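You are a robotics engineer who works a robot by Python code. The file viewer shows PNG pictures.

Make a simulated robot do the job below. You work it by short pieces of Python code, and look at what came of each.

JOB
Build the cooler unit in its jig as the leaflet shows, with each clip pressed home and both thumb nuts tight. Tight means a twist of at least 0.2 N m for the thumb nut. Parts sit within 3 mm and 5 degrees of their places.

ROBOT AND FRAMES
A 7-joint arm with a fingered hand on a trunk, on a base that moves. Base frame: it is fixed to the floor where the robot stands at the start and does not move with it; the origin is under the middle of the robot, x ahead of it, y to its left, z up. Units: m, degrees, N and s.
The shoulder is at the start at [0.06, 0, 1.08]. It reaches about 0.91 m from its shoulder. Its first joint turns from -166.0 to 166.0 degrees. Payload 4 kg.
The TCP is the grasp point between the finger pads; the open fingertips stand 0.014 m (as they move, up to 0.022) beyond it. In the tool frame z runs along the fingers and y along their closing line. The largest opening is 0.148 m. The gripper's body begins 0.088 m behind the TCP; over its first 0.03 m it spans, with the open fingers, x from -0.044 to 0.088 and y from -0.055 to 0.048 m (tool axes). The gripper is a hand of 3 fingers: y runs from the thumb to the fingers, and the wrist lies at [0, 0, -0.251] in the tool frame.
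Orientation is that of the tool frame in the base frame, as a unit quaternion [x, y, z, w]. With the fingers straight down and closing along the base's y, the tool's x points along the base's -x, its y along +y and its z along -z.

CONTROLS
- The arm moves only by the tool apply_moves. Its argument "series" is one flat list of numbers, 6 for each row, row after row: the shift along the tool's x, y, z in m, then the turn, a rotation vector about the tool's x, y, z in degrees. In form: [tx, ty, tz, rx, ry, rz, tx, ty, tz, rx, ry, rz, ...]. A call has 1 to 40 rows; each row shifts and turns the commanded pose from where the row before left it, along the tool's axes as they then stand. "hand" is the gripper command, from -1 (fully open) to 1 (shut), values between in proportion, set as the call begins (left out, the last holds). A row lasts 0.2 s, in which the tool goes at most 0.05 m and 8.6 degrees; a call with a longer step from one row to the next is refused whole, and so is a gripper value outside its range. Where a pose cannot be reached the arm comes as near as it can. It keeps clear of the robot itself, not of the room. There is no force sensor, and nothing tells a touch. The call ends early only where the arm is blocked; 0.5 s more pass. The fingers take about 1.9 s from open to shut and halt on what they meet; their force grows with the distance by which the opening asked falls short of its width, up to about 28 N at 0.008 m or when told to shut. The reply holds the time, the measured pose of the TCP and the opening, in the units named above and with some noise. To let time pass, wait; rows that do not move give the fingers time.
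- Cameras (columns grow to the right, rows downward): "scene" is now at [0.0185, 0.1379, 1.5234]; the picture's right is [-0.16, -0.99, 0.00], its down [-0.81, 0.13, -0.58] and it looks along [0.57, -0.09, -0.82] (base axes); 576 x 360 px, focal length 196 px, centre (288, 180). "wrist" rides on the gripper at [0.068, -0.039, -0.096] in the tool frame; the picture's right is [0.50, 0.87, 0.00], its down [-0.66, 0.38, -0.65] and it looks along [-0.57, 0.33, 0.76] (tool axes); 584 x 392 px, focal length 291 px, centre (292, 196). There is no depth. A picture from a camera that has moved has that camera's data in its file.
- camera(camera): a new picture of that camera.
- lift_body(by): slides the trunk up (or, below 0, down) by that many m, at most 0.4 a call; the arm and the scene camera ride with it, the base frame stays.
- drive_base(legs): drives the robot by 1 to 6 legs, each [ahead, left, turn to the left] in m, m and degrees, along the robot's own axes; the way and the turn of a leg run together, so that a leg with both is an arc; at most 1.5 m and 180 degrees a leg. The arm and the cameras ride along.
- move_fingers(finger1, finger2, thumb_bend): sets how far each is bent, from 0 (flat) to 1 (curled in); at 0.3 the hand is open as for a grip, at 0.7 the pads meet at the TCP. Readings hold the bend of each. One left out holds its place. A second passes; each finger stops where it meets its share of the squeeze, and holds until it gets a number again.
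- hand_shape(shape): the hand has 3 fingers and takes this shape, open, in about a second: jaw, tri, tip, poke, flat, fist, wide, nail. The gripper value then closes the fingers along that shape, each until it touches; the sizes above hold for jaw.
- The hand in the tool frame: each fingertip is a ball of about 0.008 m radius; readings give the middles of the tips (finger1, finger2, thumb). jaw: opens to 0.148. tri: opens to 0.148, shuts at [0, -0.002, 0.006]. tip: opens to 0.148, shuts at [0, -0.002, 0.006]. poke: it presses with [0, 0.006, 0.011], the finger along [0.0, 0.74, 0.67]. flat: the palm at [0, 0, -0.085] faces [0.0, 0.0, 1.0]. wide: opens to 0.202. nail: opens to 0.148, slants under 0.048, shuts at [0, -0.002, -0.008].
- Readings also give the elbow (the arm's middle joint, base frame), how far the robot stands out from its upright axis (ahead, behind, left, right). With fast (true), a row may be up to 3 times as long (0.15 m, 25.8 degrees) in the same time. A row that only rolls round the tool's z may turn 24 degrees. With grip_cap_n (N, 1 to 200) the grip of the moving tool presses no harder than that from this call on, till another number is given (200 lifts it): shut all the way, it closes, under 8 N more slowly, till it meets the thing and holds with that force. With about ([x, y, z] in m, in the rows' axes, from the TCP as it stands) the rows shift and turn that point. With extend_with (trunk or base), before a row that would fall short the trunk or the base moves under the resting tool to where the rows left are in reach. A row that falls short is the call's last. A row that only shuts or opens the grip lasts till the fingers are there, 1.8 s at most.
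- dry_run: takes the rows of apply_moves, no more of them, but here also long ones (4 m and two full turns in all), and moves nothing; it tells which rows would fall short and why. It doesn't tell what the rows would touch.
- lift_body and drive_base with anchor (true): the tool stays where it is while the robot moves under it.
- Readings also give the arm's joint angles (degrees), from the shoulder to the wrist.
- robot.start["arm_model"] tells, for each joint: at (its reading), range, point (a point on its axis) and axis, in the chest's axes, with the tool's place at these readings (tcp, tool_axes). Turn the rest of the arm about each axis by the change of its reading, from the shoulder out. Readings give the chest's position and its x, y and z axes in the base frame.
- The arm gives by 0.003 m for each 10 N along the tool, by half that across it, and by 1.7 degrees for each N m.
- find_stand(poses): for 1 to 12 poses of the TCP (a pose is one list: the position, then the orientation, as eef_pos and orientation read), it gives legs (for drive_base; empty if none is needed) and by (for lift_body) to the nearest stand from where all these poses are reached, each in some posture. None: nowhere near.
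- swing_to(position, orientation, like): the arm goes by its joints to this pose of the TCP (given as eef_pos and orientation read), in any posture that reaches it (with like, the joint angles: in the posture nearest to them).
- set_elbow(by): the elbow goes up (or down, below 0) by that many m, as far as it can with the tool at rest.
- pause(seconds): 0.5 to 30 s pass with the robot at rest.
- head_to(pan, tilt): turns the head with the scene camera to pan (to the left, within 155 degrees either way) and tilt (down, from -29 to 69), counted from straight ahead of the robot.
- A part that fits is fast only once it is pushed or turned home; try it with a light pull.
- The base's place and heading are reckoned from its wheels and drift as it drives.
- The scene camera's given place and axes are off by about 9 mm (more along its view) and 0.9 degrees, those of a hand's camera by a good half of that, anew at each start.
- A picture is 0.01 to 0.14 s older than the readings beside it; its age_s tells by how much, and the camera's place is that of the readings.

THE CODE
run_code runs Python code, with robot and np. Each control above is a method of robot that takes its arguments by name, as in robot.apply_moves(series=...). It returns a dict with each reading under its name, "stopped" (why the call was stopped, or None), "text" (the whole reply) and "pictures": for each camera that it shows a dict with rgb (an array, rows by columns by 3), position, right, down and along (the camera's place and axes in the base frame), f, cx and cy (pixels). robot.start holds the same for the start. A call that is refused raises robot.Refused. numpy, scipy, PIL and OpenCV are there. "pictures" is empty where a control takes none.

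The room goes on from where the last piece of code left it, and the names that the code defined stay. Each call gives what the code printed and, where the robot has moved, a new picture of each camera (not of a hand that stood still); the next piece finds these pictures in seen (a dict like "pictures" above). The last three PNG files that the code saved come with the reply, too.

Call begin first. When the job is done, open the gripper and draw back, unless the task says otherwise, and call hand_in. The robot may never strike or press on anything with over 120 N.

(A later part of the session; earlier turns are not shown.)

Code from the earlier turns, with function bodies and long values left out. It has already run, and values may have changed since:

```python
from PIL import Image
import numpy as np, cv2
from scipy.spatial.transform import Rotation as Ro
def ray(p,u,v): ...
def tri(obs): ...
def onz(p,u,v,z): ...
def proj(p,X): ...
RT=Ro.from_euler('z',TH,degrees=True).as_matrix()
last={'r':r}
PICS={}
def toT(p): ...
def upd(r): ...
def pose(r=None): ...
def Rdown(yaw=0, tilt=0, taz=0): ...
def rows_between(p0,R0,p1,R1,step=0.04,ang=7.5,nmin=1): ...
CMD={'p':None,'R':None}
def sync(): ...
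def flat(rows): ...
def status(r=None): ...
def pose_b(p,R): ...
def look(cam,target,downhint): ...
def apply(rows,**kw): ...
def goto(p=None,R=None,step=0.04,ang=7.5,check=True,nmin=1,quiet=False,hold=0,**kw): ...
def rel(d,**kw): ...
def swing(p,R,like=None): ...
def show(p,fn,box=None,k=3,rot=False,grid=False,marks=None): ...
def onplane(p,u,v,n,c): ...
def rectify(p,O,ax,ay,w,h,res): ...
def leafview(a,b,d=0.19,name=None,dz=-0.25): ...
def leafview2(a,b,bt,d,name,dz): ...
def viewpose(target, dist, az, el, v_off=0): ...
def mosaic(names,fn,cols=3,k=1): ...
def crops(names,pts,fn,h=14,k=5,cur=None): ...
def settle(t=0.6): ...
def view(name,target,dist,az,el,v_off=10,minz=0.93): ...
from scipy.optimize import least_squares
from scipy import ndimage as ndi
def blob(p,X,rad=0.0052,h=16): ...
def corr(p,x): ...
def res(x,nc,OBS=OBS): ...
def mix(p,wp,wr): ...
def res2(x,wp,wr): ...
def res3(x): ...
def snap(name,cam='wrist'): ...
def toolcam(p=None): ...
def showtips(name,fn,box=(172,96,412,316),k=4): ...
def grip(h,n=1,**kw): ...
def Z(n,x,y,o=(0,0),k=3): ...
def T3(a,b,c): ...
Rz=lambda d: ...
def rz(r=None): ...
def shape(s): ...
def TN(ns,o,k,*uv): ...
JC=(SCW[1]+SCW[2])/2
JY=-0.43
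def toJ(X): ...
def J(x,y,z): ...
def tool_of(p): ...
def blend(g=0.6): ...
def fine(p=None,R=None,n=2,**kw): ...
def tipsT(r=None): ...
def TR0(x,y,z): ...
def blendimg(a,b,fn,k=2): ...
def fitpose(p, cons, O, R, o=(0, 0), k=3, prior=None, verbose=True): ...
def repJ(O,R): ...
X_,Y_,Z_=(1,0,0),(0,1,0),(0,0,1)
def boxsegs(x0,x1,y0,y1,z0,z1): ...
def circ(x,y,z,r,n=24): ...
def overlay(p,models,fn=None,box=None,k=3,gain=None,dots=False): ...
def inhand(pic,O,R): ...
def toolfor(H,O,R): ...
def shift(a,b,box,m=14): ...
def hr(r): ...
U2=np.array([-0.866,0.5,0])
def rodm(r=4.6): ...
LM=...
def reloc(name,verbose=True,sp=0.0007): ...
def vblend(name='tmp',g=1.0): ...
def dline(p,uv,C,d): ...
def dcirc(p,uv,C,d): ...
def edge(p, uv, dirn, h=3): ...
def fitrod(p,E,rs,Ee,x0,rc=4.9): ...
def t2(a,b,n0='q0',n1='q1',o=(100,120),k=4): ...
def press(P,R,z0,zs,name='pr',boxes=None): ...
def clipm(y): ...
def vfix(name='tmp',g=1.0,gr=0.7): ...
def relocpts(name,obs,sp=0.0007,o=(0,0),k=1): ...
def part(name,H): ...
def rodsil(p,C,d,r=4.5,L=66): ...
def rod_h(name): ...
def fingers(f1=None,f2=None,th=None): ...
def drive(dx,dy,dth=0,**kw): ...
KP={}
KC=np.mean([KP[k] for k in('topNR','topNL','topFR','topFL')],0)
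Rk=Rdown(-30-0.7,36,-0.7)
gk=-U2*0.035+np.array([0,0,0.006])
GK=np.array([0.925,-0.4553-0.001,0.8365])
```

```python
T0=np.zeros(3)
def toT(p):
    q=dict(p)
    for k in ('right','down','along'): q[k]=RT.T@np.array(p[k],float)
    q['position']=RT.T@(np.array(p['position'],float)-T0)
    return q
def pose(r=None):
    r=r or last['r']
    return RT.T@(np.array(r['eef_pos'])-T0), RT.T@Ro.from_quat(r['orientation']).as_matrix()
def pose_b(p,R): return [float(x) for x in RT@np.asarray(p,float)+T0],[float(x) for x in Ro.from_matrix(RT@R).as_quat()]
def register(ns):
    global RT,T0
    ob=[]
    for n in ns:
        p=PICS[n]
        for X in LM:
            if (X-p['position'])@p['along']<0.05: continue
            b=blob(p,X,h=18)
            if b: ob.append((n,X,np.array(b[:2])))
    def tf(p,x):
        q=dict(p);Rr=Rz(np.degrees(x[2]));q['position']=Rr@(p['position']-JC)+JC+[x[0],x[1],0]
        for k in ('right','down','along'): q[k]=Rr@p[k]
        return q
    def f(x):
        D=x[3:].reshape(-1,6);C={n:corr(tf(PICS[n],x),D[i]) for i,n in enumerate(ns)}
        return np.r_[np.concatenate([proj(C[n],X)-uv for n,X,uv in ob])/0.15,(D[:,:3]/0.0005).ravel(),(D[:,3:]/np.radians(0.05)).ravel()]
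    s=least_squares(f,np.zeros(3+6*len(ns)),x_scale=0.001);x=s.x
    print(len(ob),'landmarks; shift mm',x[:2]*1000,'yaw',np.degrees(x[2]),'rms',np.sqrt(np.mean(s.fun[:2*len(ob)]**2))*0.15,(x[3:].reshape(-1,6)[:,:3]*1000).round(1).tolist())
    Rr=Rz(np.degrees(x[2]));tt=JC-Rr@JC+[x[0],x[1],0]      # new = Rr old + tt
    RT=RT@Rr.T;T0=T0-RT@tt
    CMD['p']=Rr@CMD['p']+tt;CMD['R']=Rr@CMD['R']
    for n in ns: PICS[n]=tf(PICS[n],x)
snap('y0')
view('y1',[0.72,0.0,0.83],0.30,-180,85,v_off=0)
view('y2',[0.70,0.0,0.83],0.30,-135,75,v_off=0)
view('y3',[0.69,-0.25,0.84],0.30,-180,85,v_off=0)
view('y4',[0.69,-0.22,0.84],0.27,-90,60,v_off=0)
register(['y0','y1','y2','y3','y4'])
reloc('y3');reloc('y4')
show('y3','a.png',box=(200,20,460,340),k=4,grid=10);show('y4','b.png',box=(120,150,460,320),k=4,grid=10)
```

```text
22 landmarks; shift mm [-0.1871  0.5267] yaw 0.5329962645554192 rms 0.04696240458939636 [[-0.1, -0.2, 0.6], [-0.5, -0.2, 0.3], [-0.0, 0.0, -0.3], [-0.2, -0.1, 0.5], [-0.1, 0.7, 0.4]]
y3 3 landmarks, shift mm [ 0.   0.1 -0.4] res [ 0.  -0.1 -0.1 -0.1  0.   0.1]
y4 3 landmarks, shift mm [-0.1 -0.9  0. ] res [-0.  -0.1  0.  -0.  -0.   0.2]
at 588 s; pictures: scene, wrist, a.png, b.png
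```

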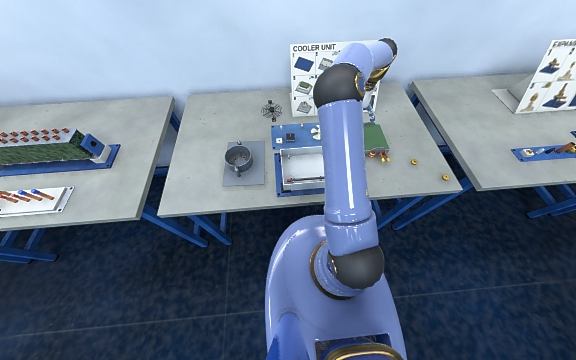

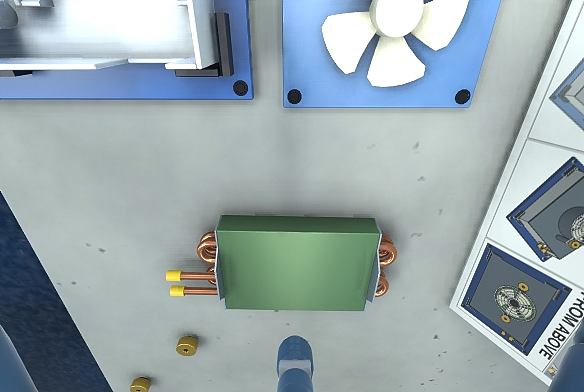

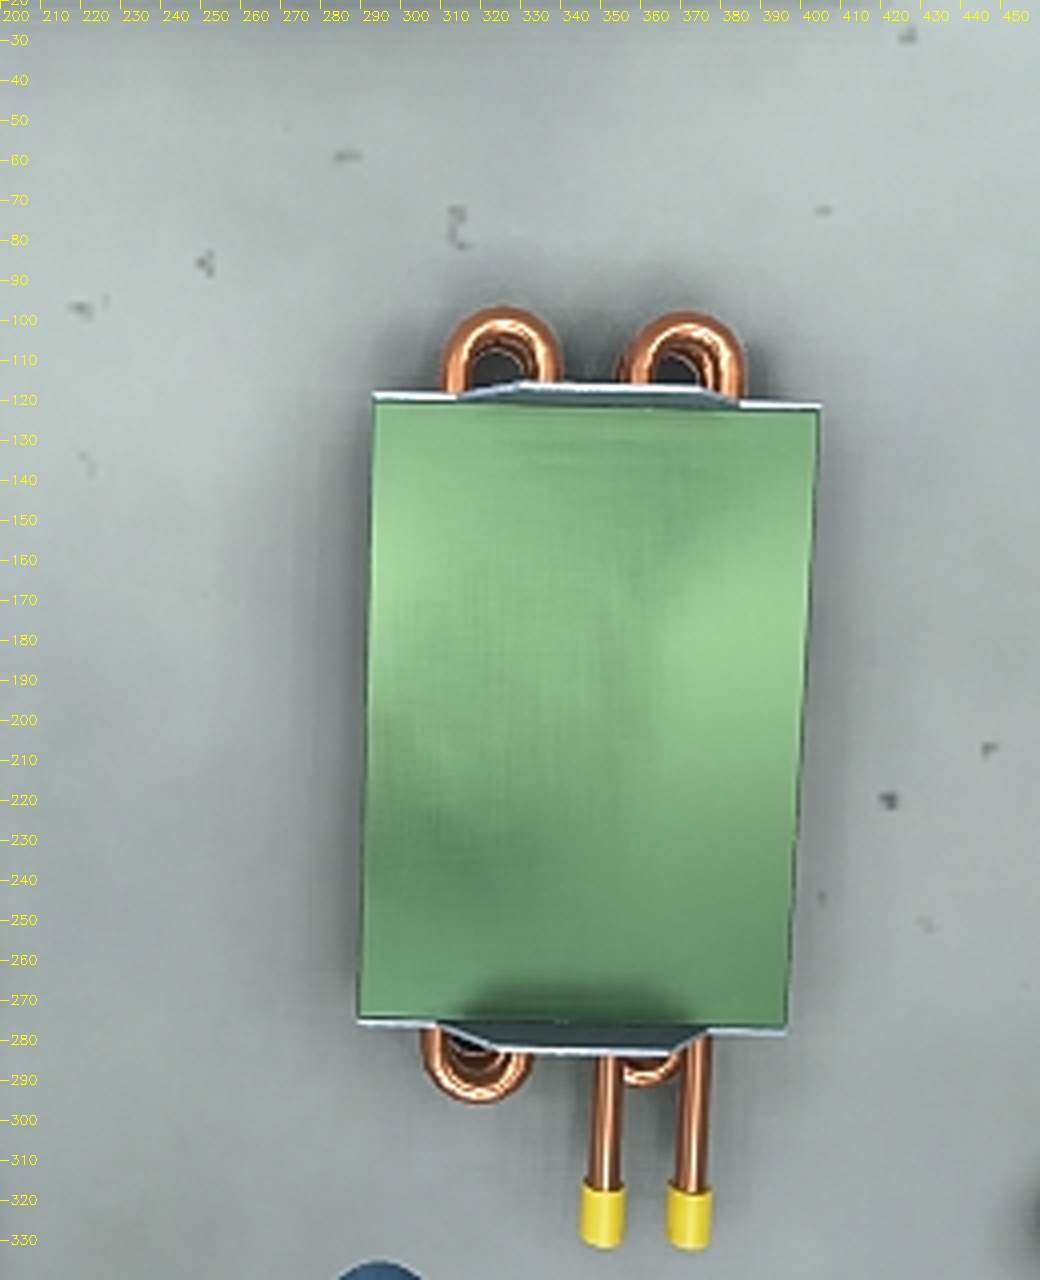

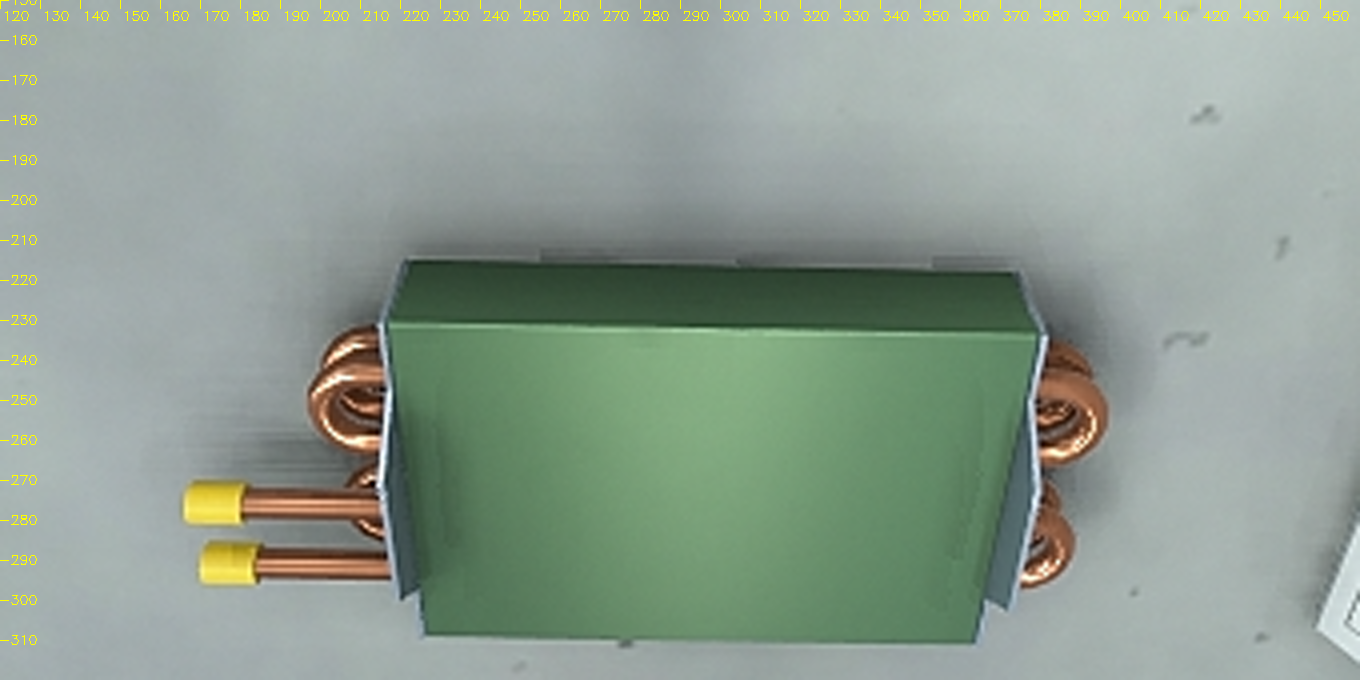

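```python
K={}
for k_,a,b in [('FL',(373,394),(1047,336)),('FR',(821,405),(979,644)),('NL',(357,1023),(380,322)),('NR',(787,1033),(423,635)),('tFL',(522,385),(1037,495)),('tFR',(701,389),(1009,608)),('tNL',(498,1050),(382,487)),('tNR',(672,1054),(401,598))]:
    K[k_],e=tri([Z('y3',*a,(200,20),4),Z('y4',*b,(120,150),4)]);print(k_,K[k_],e)
KC=np.mean([K[k] for k in('FL','FR','NL','NR')],0);ex=(K['FL']+K['FR']-K['NL']-K['NR'])/2;ey=(K['FL']+K['NL']-K['FR']-K['NR'])/2
KY=np.degrees(np.arctan2(ex[1],ex[0]));print(KC,np.linalg.norm(ex),np.linalg.norm(ey),KY,np.degrees(np.arctan2(ey[1],ey[0]))-90)
print([(Rz(KY).T@(K[k]-KC)*1000).round(1) for k in K])
ims=[]
for n in ('j2','j1'):
    row=[]
    for x,y in[(-30,76),(74,76),(-30,-76),(74,-76)]:
        u,v=proj(PICS[n],J(x,y,8));row.append(overlay(n,[(boxsegs(-31.5,75.5,-77,77,3,3),JC,Rz(JY))],box=(int(u)-18,int(v)-18,int(u)+18,int(v)+18),k=11,dots=True))
    ims.append(np.hstack(row))
Image.fromarray(np.vstack(ims)).save('a.png')
```

```text
FL [ 0.7719 -0.2478  0.8467] [0.0001, 0.0001]
FR [ 0.7691 -0.3542  0.8452] [0.0002, 0.0002]
NL [ 0.6196 -0.2431  0.8464] [0.0002, 0.0002]
NR [ 0.6163 -0.3495  0.8453] [0.0004, 0.0004]
tFL [ 0.7704 -0.2809  0.8632] [0.0002, 0.0002]
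tFR [ 0.7697 -0.3213  0.861 ] [0.0002, 0.0002]
tNL [ 0.6198 -0.2758  0.8649] [0.0002, 0.0002]
tNR [ 0.6176 -0.317   0.8609] [0.0007, 0.0007]
[ 0.6942 -0.2986  0.8459] 0.15259764084210453 0.1064806093338894 -1.7586547980241556 -1.6353531783401394
[array([76.1, 53.2,  0.8]), array([ 76.5, -53.2,  -0.7]), array([-76.3,  53.3,   0.5]), array([-76.3, -53.3,  -0.6]), array([75.5, 20.1, 17.3]), array([ 76.1, -20.3,  15.1]), array([-75.1,  20.5,  19. ]), array([-76.1, -20.7,  15. ])]
at 588 s; pictures: a.png
```

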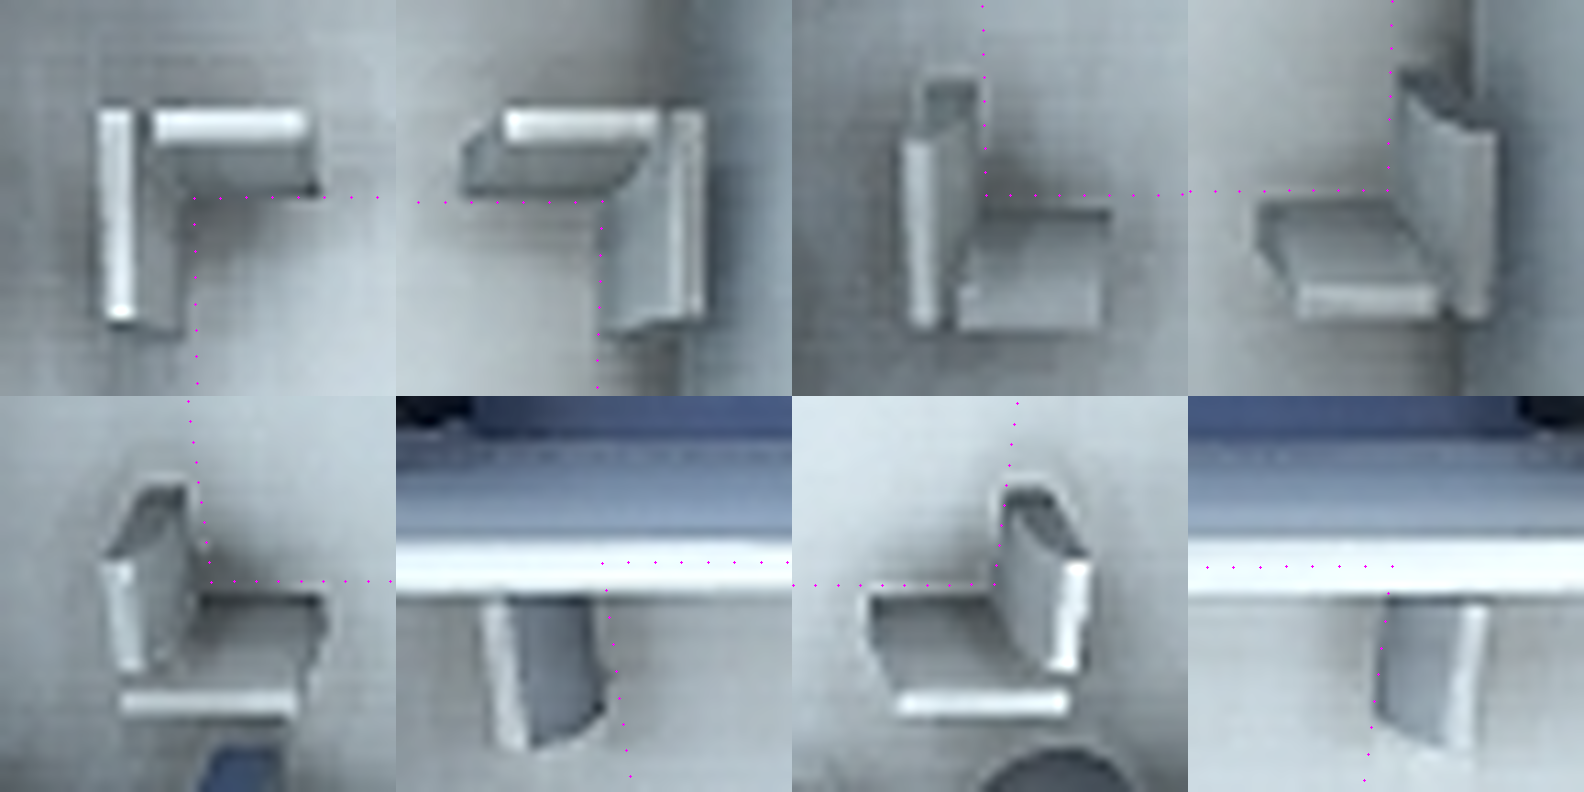

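```python
def hw(r): return 1-(r-8)/50.5
KO=np.array([KC[0],KC[1],0.846])     # centre of the coil's top
RK=Rz(KY+90)                          # coil frame as it will lie in the tray: x to the back, y to the left
Rc=Rdown(-30+KY-90+0,0);print(Rc@U2)
```

```text
[-0.0307 -0.9995  0.    ]
at 588 s; pictures: none, as the robot has not moved
```

```python
RK=Rz(KY-90);gc=-U2*0.0388+np.array([0,0,0.0160])
goto(KO-Rc@gc+[0,0,0.07],Rc,hand=hw(68),quiet=True);settle();vfix(g=0.6)
goto(KO-Rc@gc+[0,0,0.02],Rc,step=0.01,quiet=True);settle();vblend('c0');print(rz())
COILM=boxsegs(-53.2,53.2,-76.3,76.3,0,0)+[((-20,s*75.7,16),(20,s*75.7,16)) for s in(-1,1)]+[((a*20,s*75.7,16),(a*33,s*75.7,0)) for s in(-1,1) for a in(-1,1)]
overlay('c0',[(COILM,KO,RK)],'a.png',dots=True)
print([(RK.T@(t-KO)*1000).round(1) for t in tipsT()])
```

```text
tmp no landmarks
tool - cmd mm [-2.5  0.6  0.6] deg [ 0.23 -0.03  0.03]
c0 no landmarks
tool - cmd mm [ 1.3 -0.   1.1] deg [ 0.23 -0.04  0.08]
r [67.2 67.9 68. ] z [5.2 6.7 6.4]
[array([ 5.4, 59.1, 32. ]), array([106.4,   0.3,  30.2]), array([  4.4, -58.3,  30.7])]
at 593 s; pictures: scene, wrist, a.png
```

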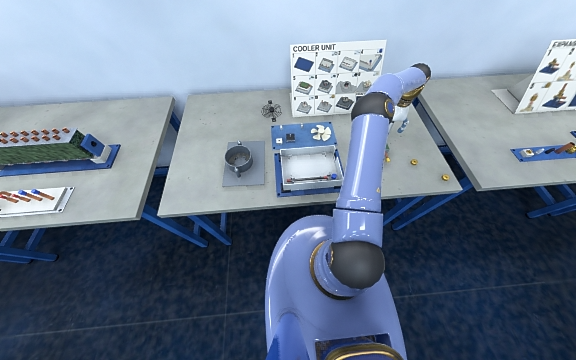

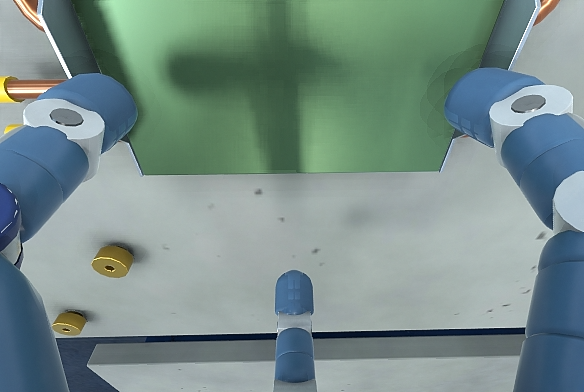

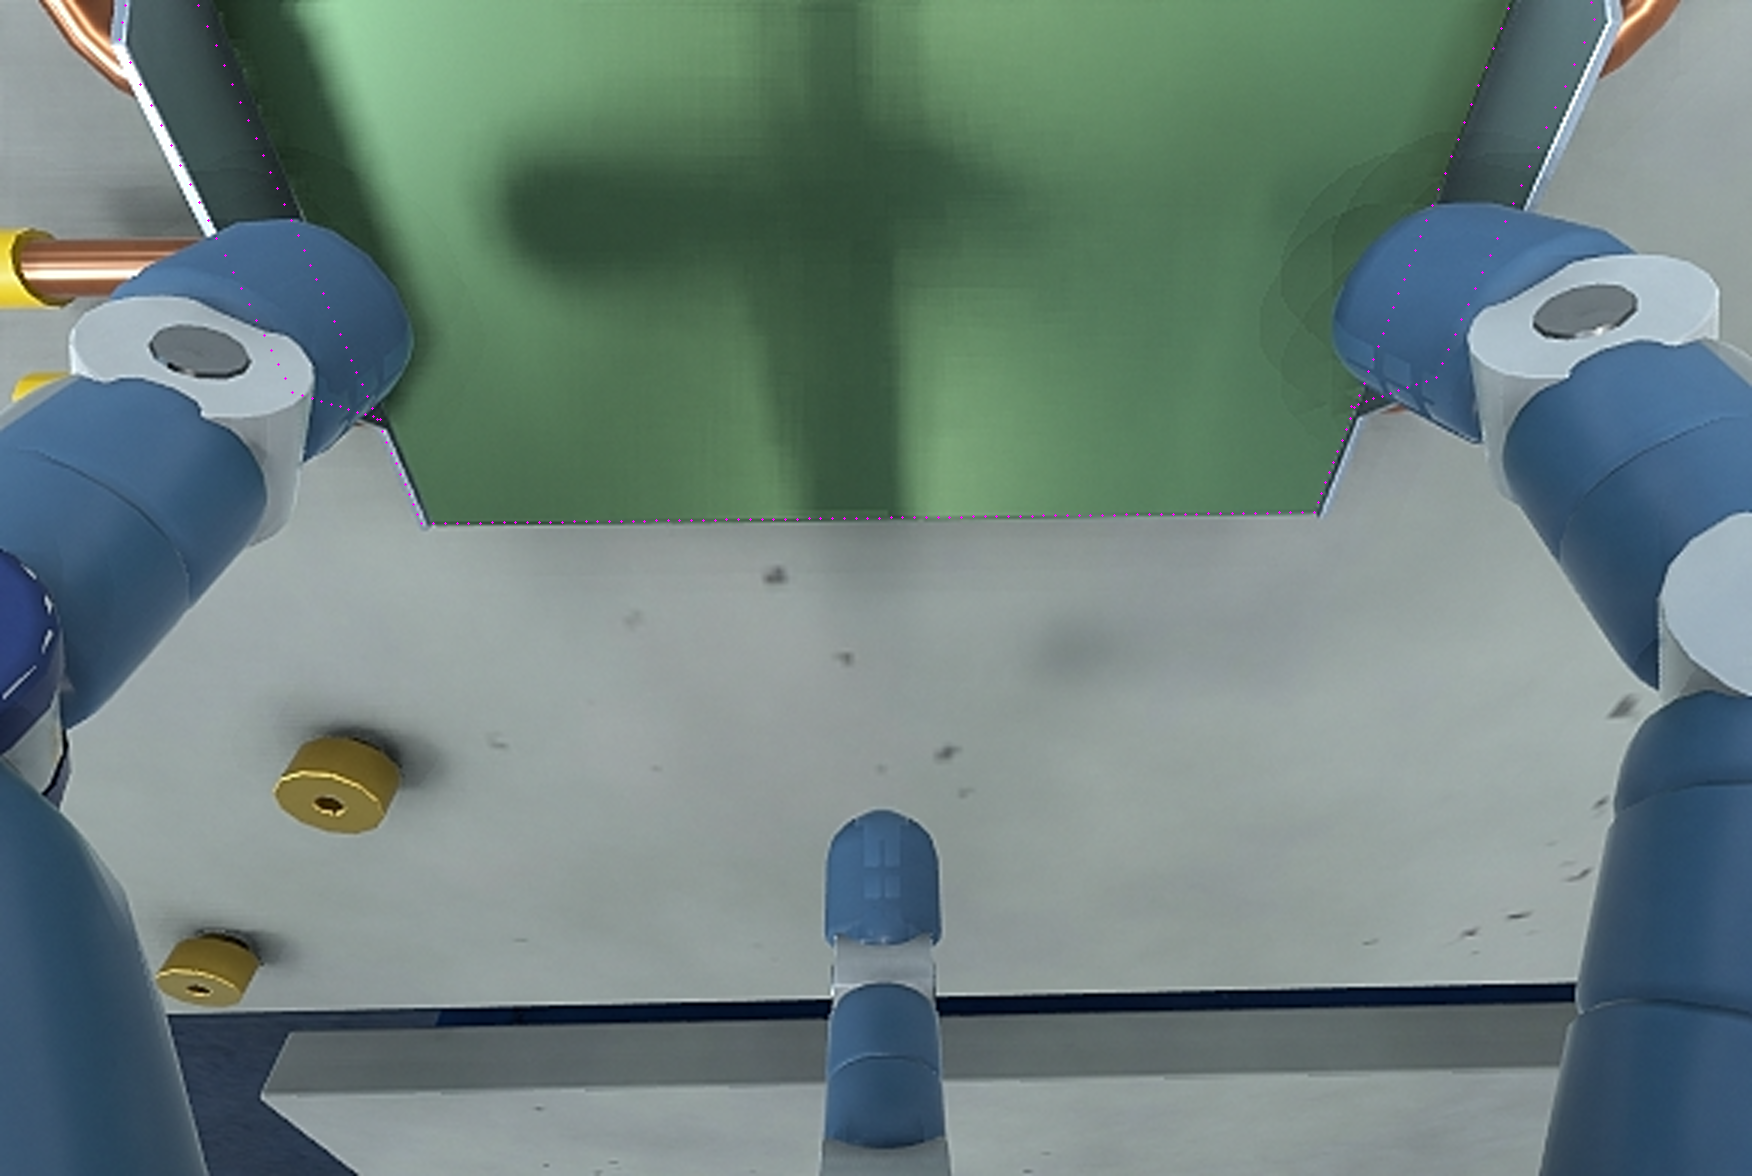

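```python
goto(KO-Rc@gc+[-0.0007,0,-0.0005],Rc,step=0.005,quiet=True);settle();vblend('c1')
for r_ in (74,80,88):
    grip(hw(r_),grip_cap_n=200);settle(0.6);print(r_,rz(),[(RK.T@(t-KO)*1000).round(1) for t in tipsT()])
snap('c2')
rel([0,0,0.006],step=0.002);settle();print(rz());snap('c3')
blendimg('c2','c3','a.png',k=3)
```

```text
c1 no landmarks
tool - cmd mm [ 1.2 -0.4 -0.3] deg [-0.14 -0.02  0.01]
74 r [74.1 73.4 73.7] z [6.5 5.6 6.5] [array([ 0.9, 64. ,  8. ]), array([111.9,  -0.4,   9.4]), array([  1.6, -63.7,   8.1])]
80 r [76.6 81.5 77.1] z [6.8 5.9 7.4] [array([ 0.7, 65.6,  9.7]), array([121.6,  -0.4,  10.3]), array([  1. , -66.5,   8.8])]
88 r [78.8 88.1 73.3] z [3.  1.7 5. ] [array([ 0.4, 68.7, 11.4]), array([126.4,   0.1,  13.6]), array([  1.8, -63.9,  10. ])]
t 606 p [ 0.6937 -0.3377  0.8659] z-axis [-0.    -0.004 -1.   ] yaw -121.7 grip 0.1468 bend [0.31, 0.25, 0.33] | err mm [ 1.4 -0.3 -1.6] deg [-0.3  0.   0. ]
r [81.6 88.1 70.5] z [4.7 1.7 5.8]
at 607 s; pictures: scene, wrist, a.png
```

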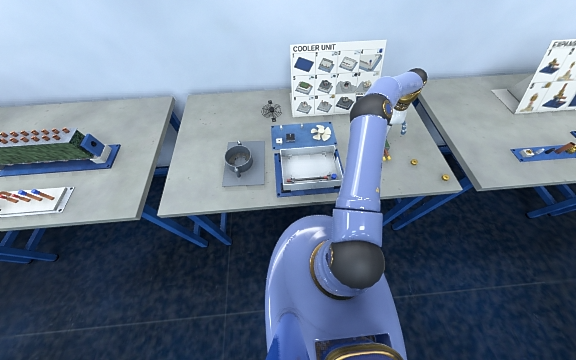

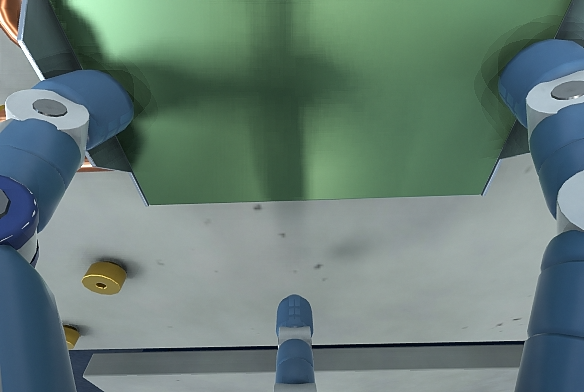

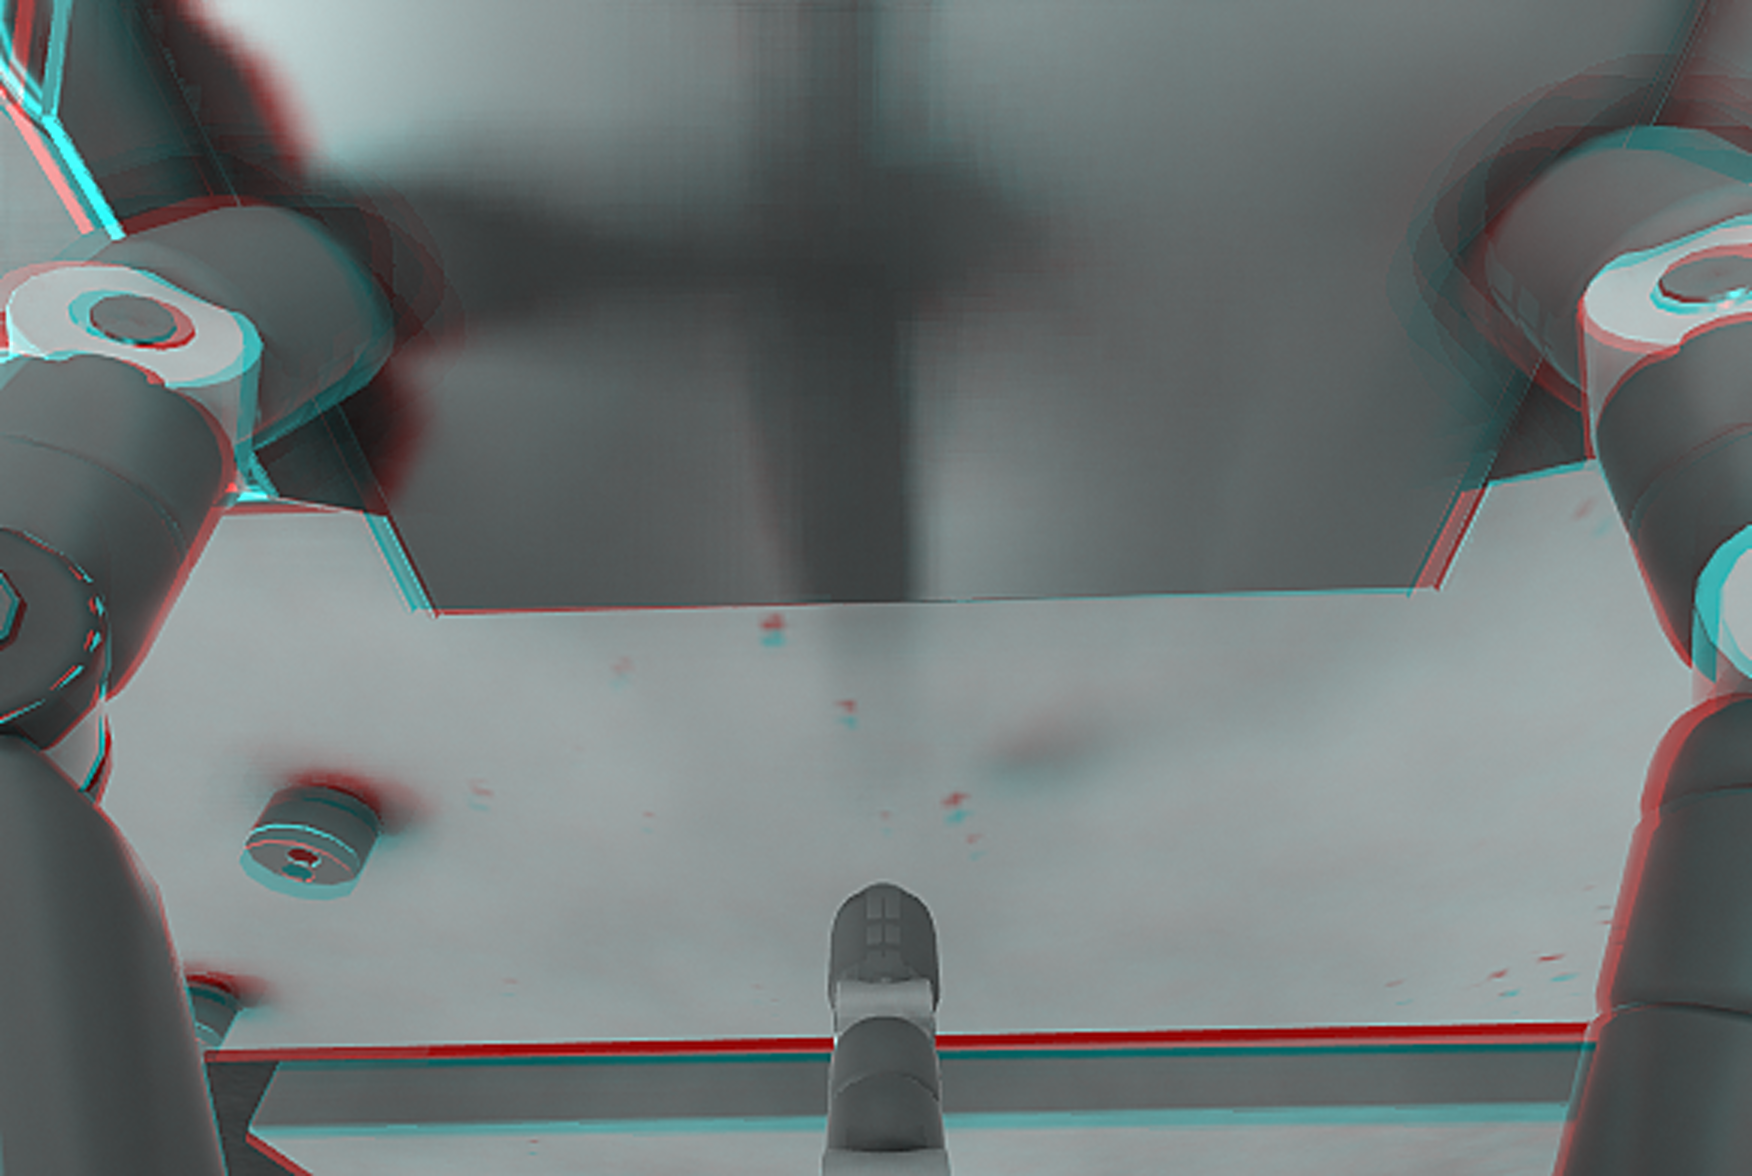

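```python
rel([0,0,-0.006],step=0.002,quiet=True);grip(hw(70));settle(0.6);snap('c4')
p=PICS['c4'];show('c4','b.png',k=3,grid=20)
```

```text
at 613 s; pictures: scene, wrist, b.png
```

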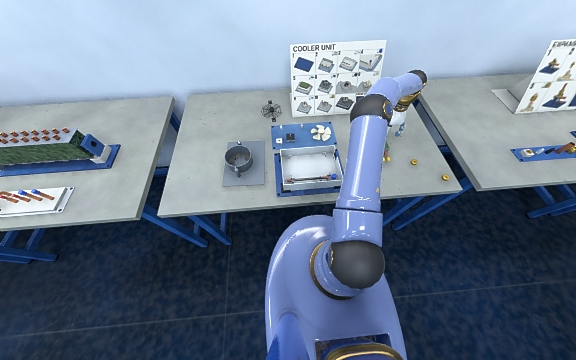

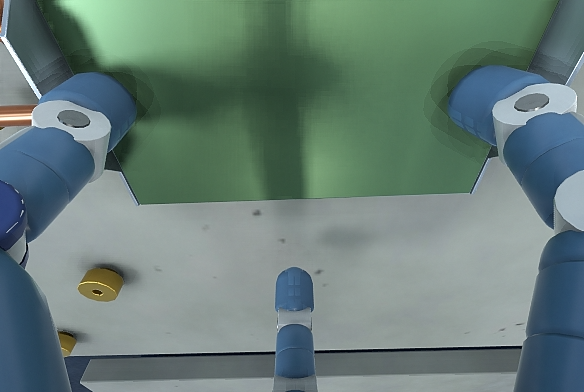

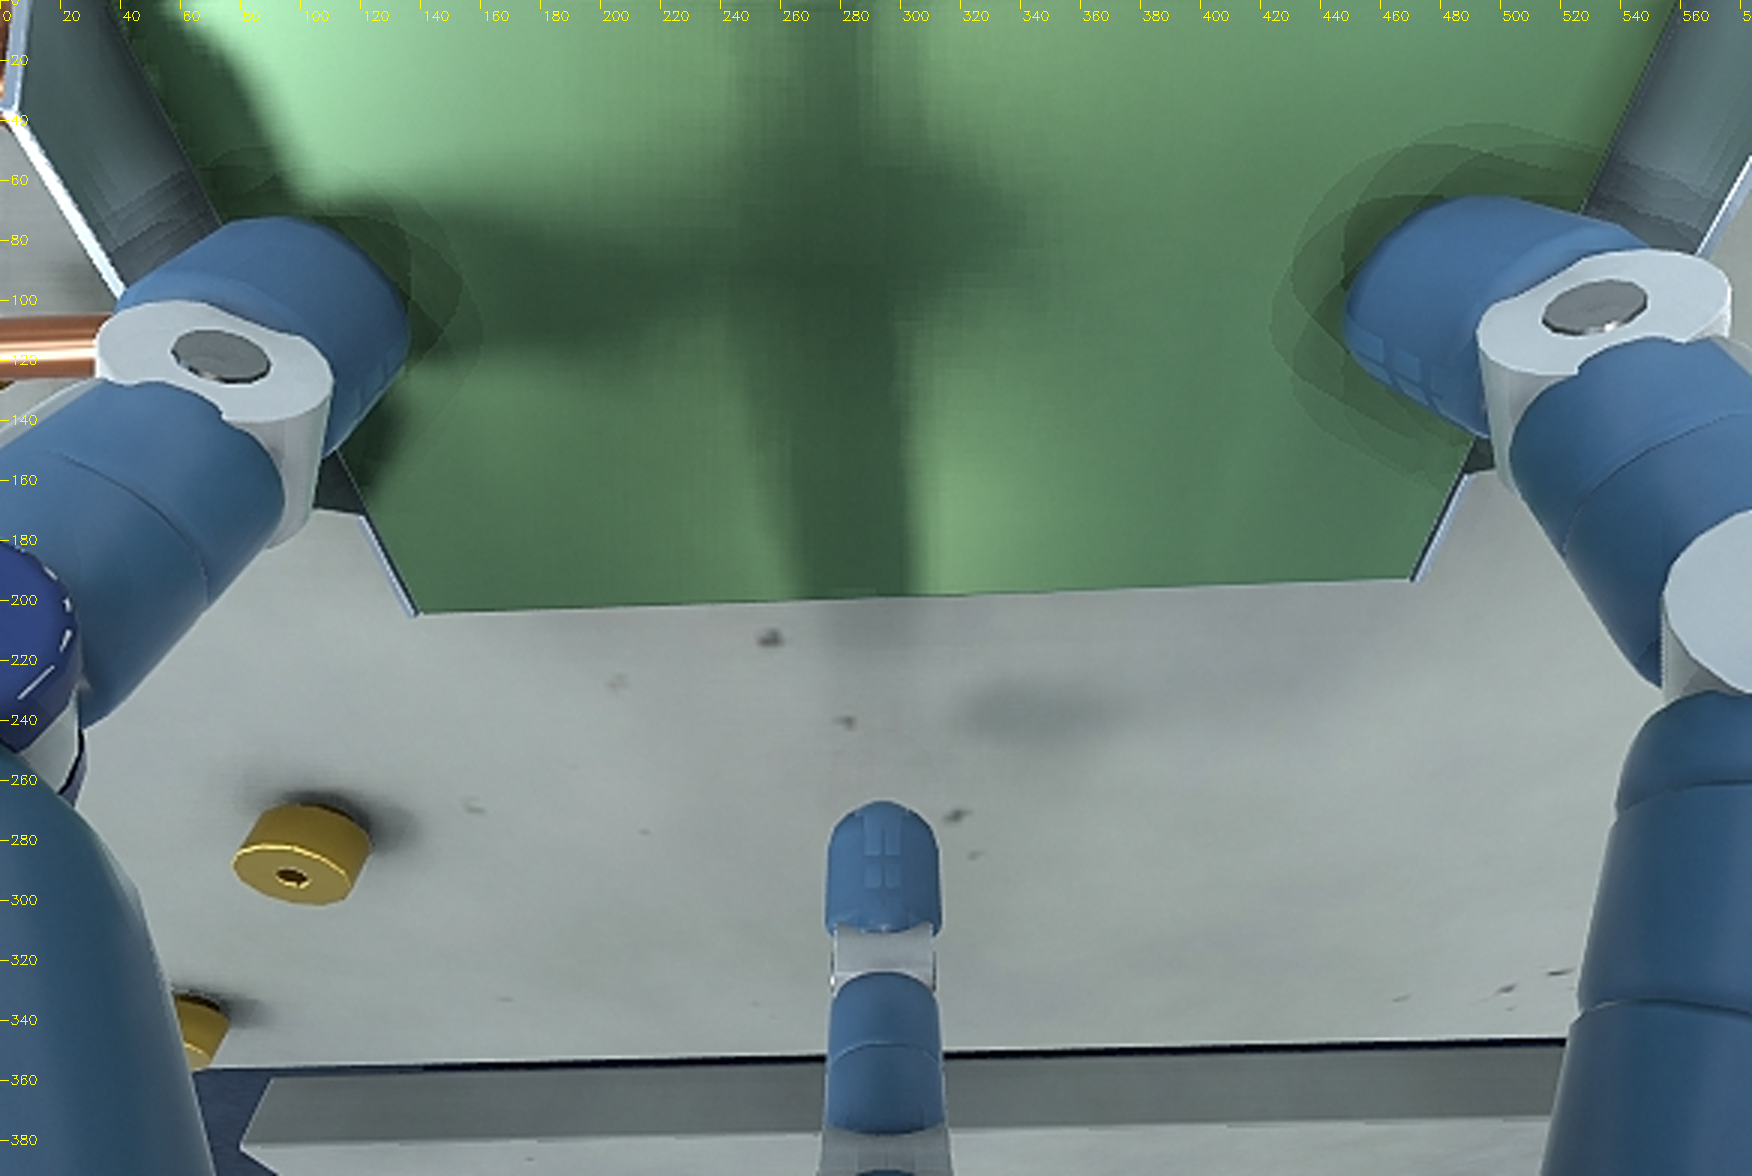

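```python
cons_c=[((413,616),(53.2,-76.3,0)),((1418,581),(53.2,76.3,0)),((125,50),(0,-74.8,0),X_),((215,215),(0,-74.8,0),X_),((1650,50),(0,74.8,0),X_),((1590,200),(0,74.8,0),X_)]
O,R=fitpose('c4',cons_c,KO,RK,prior=[0.02,0.02,0.001,0.001,0.001,0.1]);print(O,np.degrees(Ro.from_matrix(RK.T@R).as_rotvec()))
X=onplane(*Z('c4',8,112),R[:,1],(O+R@[0,-0.0755,0])@R[:,1]);print('tab corner',R.T@(X-O)*1000)
t,Q=tool_of('c4');Hc=(Q.T@(O-t),Q.T@R);print('in hand',Hc[0]*1000,gc*1000)
dy=np.degrees(Ro.from_matrix(RK.T@R).as_rotvec())[2]
d=Q@(Hc[0]-gc);d[2]=0;print(d,dy)
goto(CMD['p']+d,Rz(dy)@CMD['R'],step=0.003,quiet=True);settle(0.5)
for r_ in (75,81):
    grip(hw(r_));settle(0.6);print(r_,rz())
snap('c5')
rel([0,0,0.008],step=0.002);settle(2);print(rz());snap('c6');settle(3);snap('c7');print(rz())
blendimg('c5','c7','a.png',k=2);print(shift('c6','c7',(120,180,160,215)),shift('c6','c7',(450,175,490,205)))
```

```text
res [-0.2  0.6  0.  -0.4  0.7 -0.6  1.4 -1.6  0.1  0.   0.6  0.3  0.   0.1] sd [0.08 0.16 0.08] [0.06 0.05 0.08]
[ 0.6973 -0.2982  0.8476] [0.0358 0.0026 1.7638]
tab corner [-20.1071 -75.5     16.4201]
in hand [ 35.576  -16.7365  15.3434] [ 33.6008 -19.4     16.    ]
[0.0033 0.0003 0.    ] 1.763839199966665
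75 r [75.  74.8 74.7] z [6.3 5.9 5.9]
81 r [77.  80.7 77. ] z [8.  5.9 7.3]
t 619 p [ 0.6962 -0.3368  0.8681] z-axis [ 0.    -0.006 -1.   ] yaw -120.0 grip 0.1424 bend [0.31, 0.3, 0.32] | err mm [ 0.5  0.3 -1.4] deg [-0.4 -0.  -0. ]
r [77.9 80.7 73.8] z [7.5 5.9 7.3]
r [78.4 80.7 73.8] z [8.3 5.9 7.3]
[0.9, -2.0, 0.99] [-0.9, -3.0, 0.96]
at 624 s; pictures: scene, wrist, a.png
```

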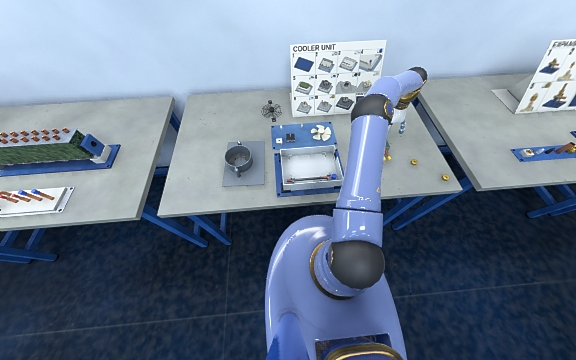

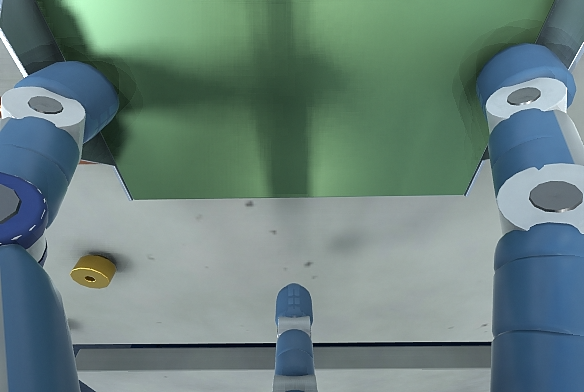

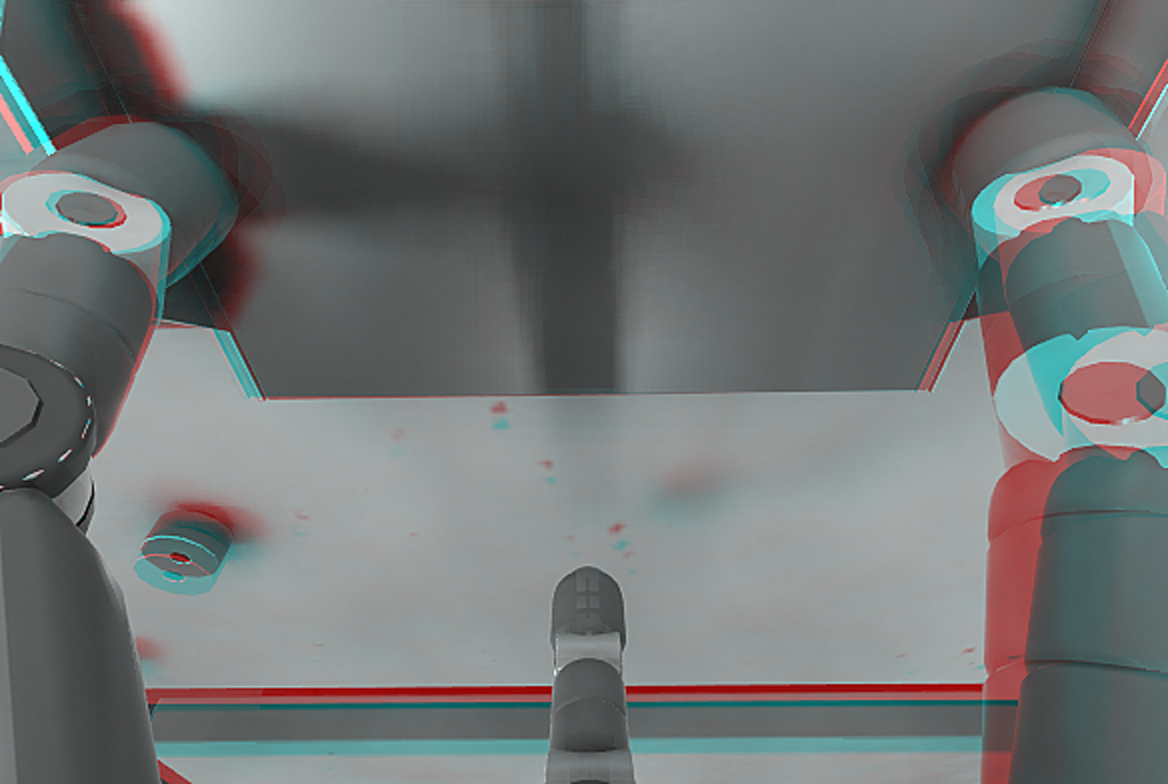

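```python
prev='c7'
for i in range(4):
    settle(3);n='c8%d'%i;snap(n);print(rz(),shift('c7',n,(115,175,160,210)),shift('c7',n,(450,170,490,205)),shift('c7',n,(0,20,22,60)))
blendimg('c7',n,'a.png',k=2)
```

```text
r [69.1 80.7 82.6] z [4.9 5.9 5.1] [-11.7, 5.1, 0.73] [14.0, 14.0, 0.7] [3.0, -14.0, 0.45]
r [75.9 80.7 77.1] z [8.2 5.9 7.6] [-8.9, -0.9, 0.97] [-8.8, 2.3, 0.96] [1.0, 11.9, 0.98]
r [76.8 80.7 77.6] z [6.5 6.4 6.4] [-2.4, -11.6, 0.95] [-14.0, -14.0, 0.81] [12.1, -1.2, 0.97]
r [79.5 80.7 73.9] z [6.6 6.4 6.8] [7.5, -10.5, 0.94] [-9.9, -5.8, 0.97] [-14.0, 0.0, 0.45]
at 637 s; pictures: scene, wrist, a.png
```

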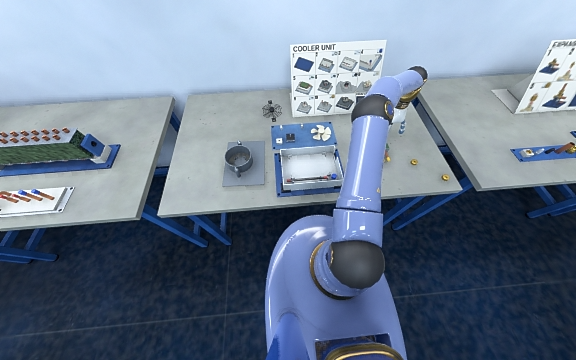

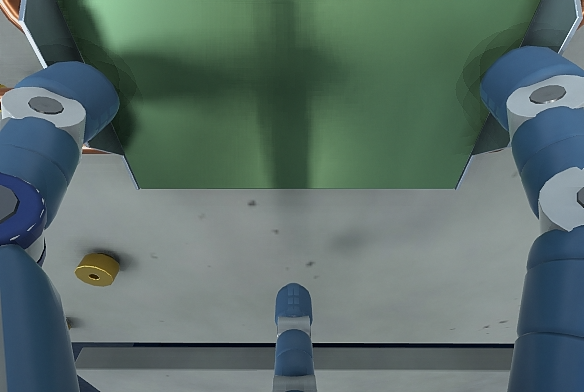

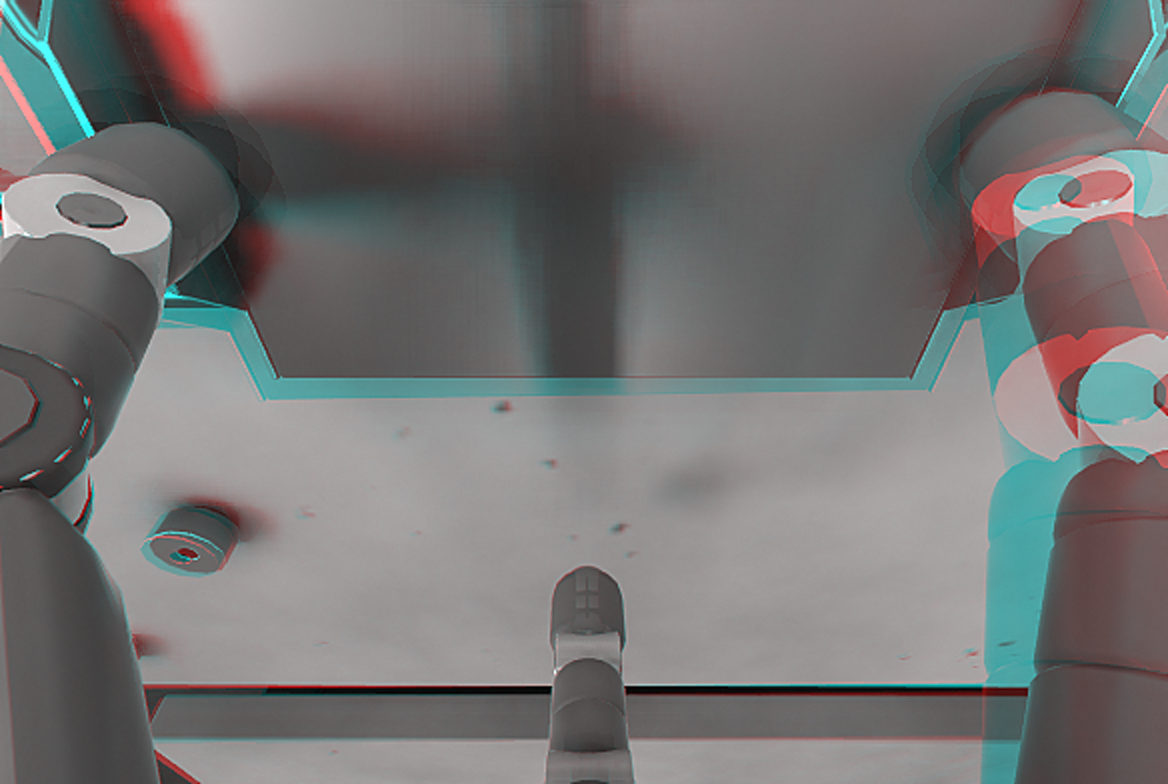

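```python
grip(hw(68));settle(0.6)
rel([0,0,-0.007],step=0.002,quiet=True);settle()
def linefit(p,pts,dirn,h=4):
    E=np.array([edge(p,x,dirn,h) for x in pts]);c=E.mean(0);d=np.linalg.svd(E-c)[2][0];return c,d,E
def green(p):
    im=p['rgb'].astype(float);return (im[...,1]-(im[...,0]+im[...,2])/2)
def coilfit(name,O,R,prior,show_=None):
    # green region's outline: far edge and the two inner lines at the foot of the end plates
    p=PICS[name];g=ndi.gaussian_filter(green(p),0.7);g=g/(ndi.gaussian_filter(p['rgb'].astype(float).mean(2),0.7)+20)
    for h in (14,5,3):
        cons=[]
        segs=[((53.2,y,0),Y_,(1,0,0)) for y in np.linspace(-68,68,12)]+[((x,s*74.8,0),X_,(0,s,0)) for s in(-1,1) for x in list(np.linspace(-26,-10,5))+list(np.linspace(30,50,5))]
        for P,dv,out in segs:
            X=O+R@np.array(P)/1000;uv=proj(p,X);dd=proj(p,X+R@np.array(dv)*0.001)-uv;n=np.array([-dd[1],dd[0]])/np.linalg.norm(dd)
            if n@(proj(p,X+R@np.array(out)*0.001)-uv)<0: n=-n
            if not(3<uv[0]<581 and 3<uv[1]<389): continue
            t=np.arange(-h,h+.01,0.1);Pp=uv+t[:,None]*n-0.5;v=ndi.map_coordinates(g,[Pp[:,1],Pp[:,0]],order=1,mode='nearest')
            gr=np.gradient(ndi.gaussian_filter1d(v,4,mode='nearest'));i=gr.argmin()
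            if v[:i+1].max()-v[i:].min()<0.05: continue
            cons.append((uv+t[i]*n,P,dv))
        O2,R2_=fitpose(p,cons,O,R,k=1,prior=prior,verbose=False)
        res=[]
        for c in cons:
            X=O2+R2_@np.array(c[1])/1000;a=proj(p,X);dd=proj(p,X+R2_@np.array(c[2])*0.001)-a;res.append(abs(np.cross(np.r_[dd/np.linalg.norm(dd),0],np.r_[c[0]-a,0])[2]))
        res=np.array(res);cons=[c for c,e in zip(cons,res) if e<max(1.0,2.5*np.median(res))]
        O,R=fitpose(p,cons,O,R,k=1,prior=prior,verbose=False)
    t,Q=tool_of(p);Hh=(Q.T@(O-t),Q.T@R)
    B=np.stack([U2,np.cross([0,0,-1],U2),[0,0,-1]],1)
    print(name,len(cons),'pts med res %.2f'%np.median(res),'| in hand (back,left,up) mm',(B.T@Hh[0]*1000).round(1),'deg',np.degrees(Ro.from_matrix(B.T@Hh[1]).as_rotvec()).round(1))
    if show_: overlay(p,[(COILM,O,R)],show_,dots=True,k=2)
    return O,R,Hh
snap('c9');t,Q=tool_of('c9')
O,R,Hc=coilfit('c9',t+Q@gc,Q@np.stack([U2,np.cross([0,0,-1],U2),[0,0,-1]],1),[0.02,0.02,0.005,0.01,0.01,0.1],'a.png');print(O)
```

```text
c9 26 pts med res 0.26 | in hand (back,left,up) mm [-39.5   2.8 -15.9] deg [-0.2 -0.6 -0.7]
[ 0.6994 -0.2972  0.8464]
at 640 s; pictures: scene, wrist, a.png
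```

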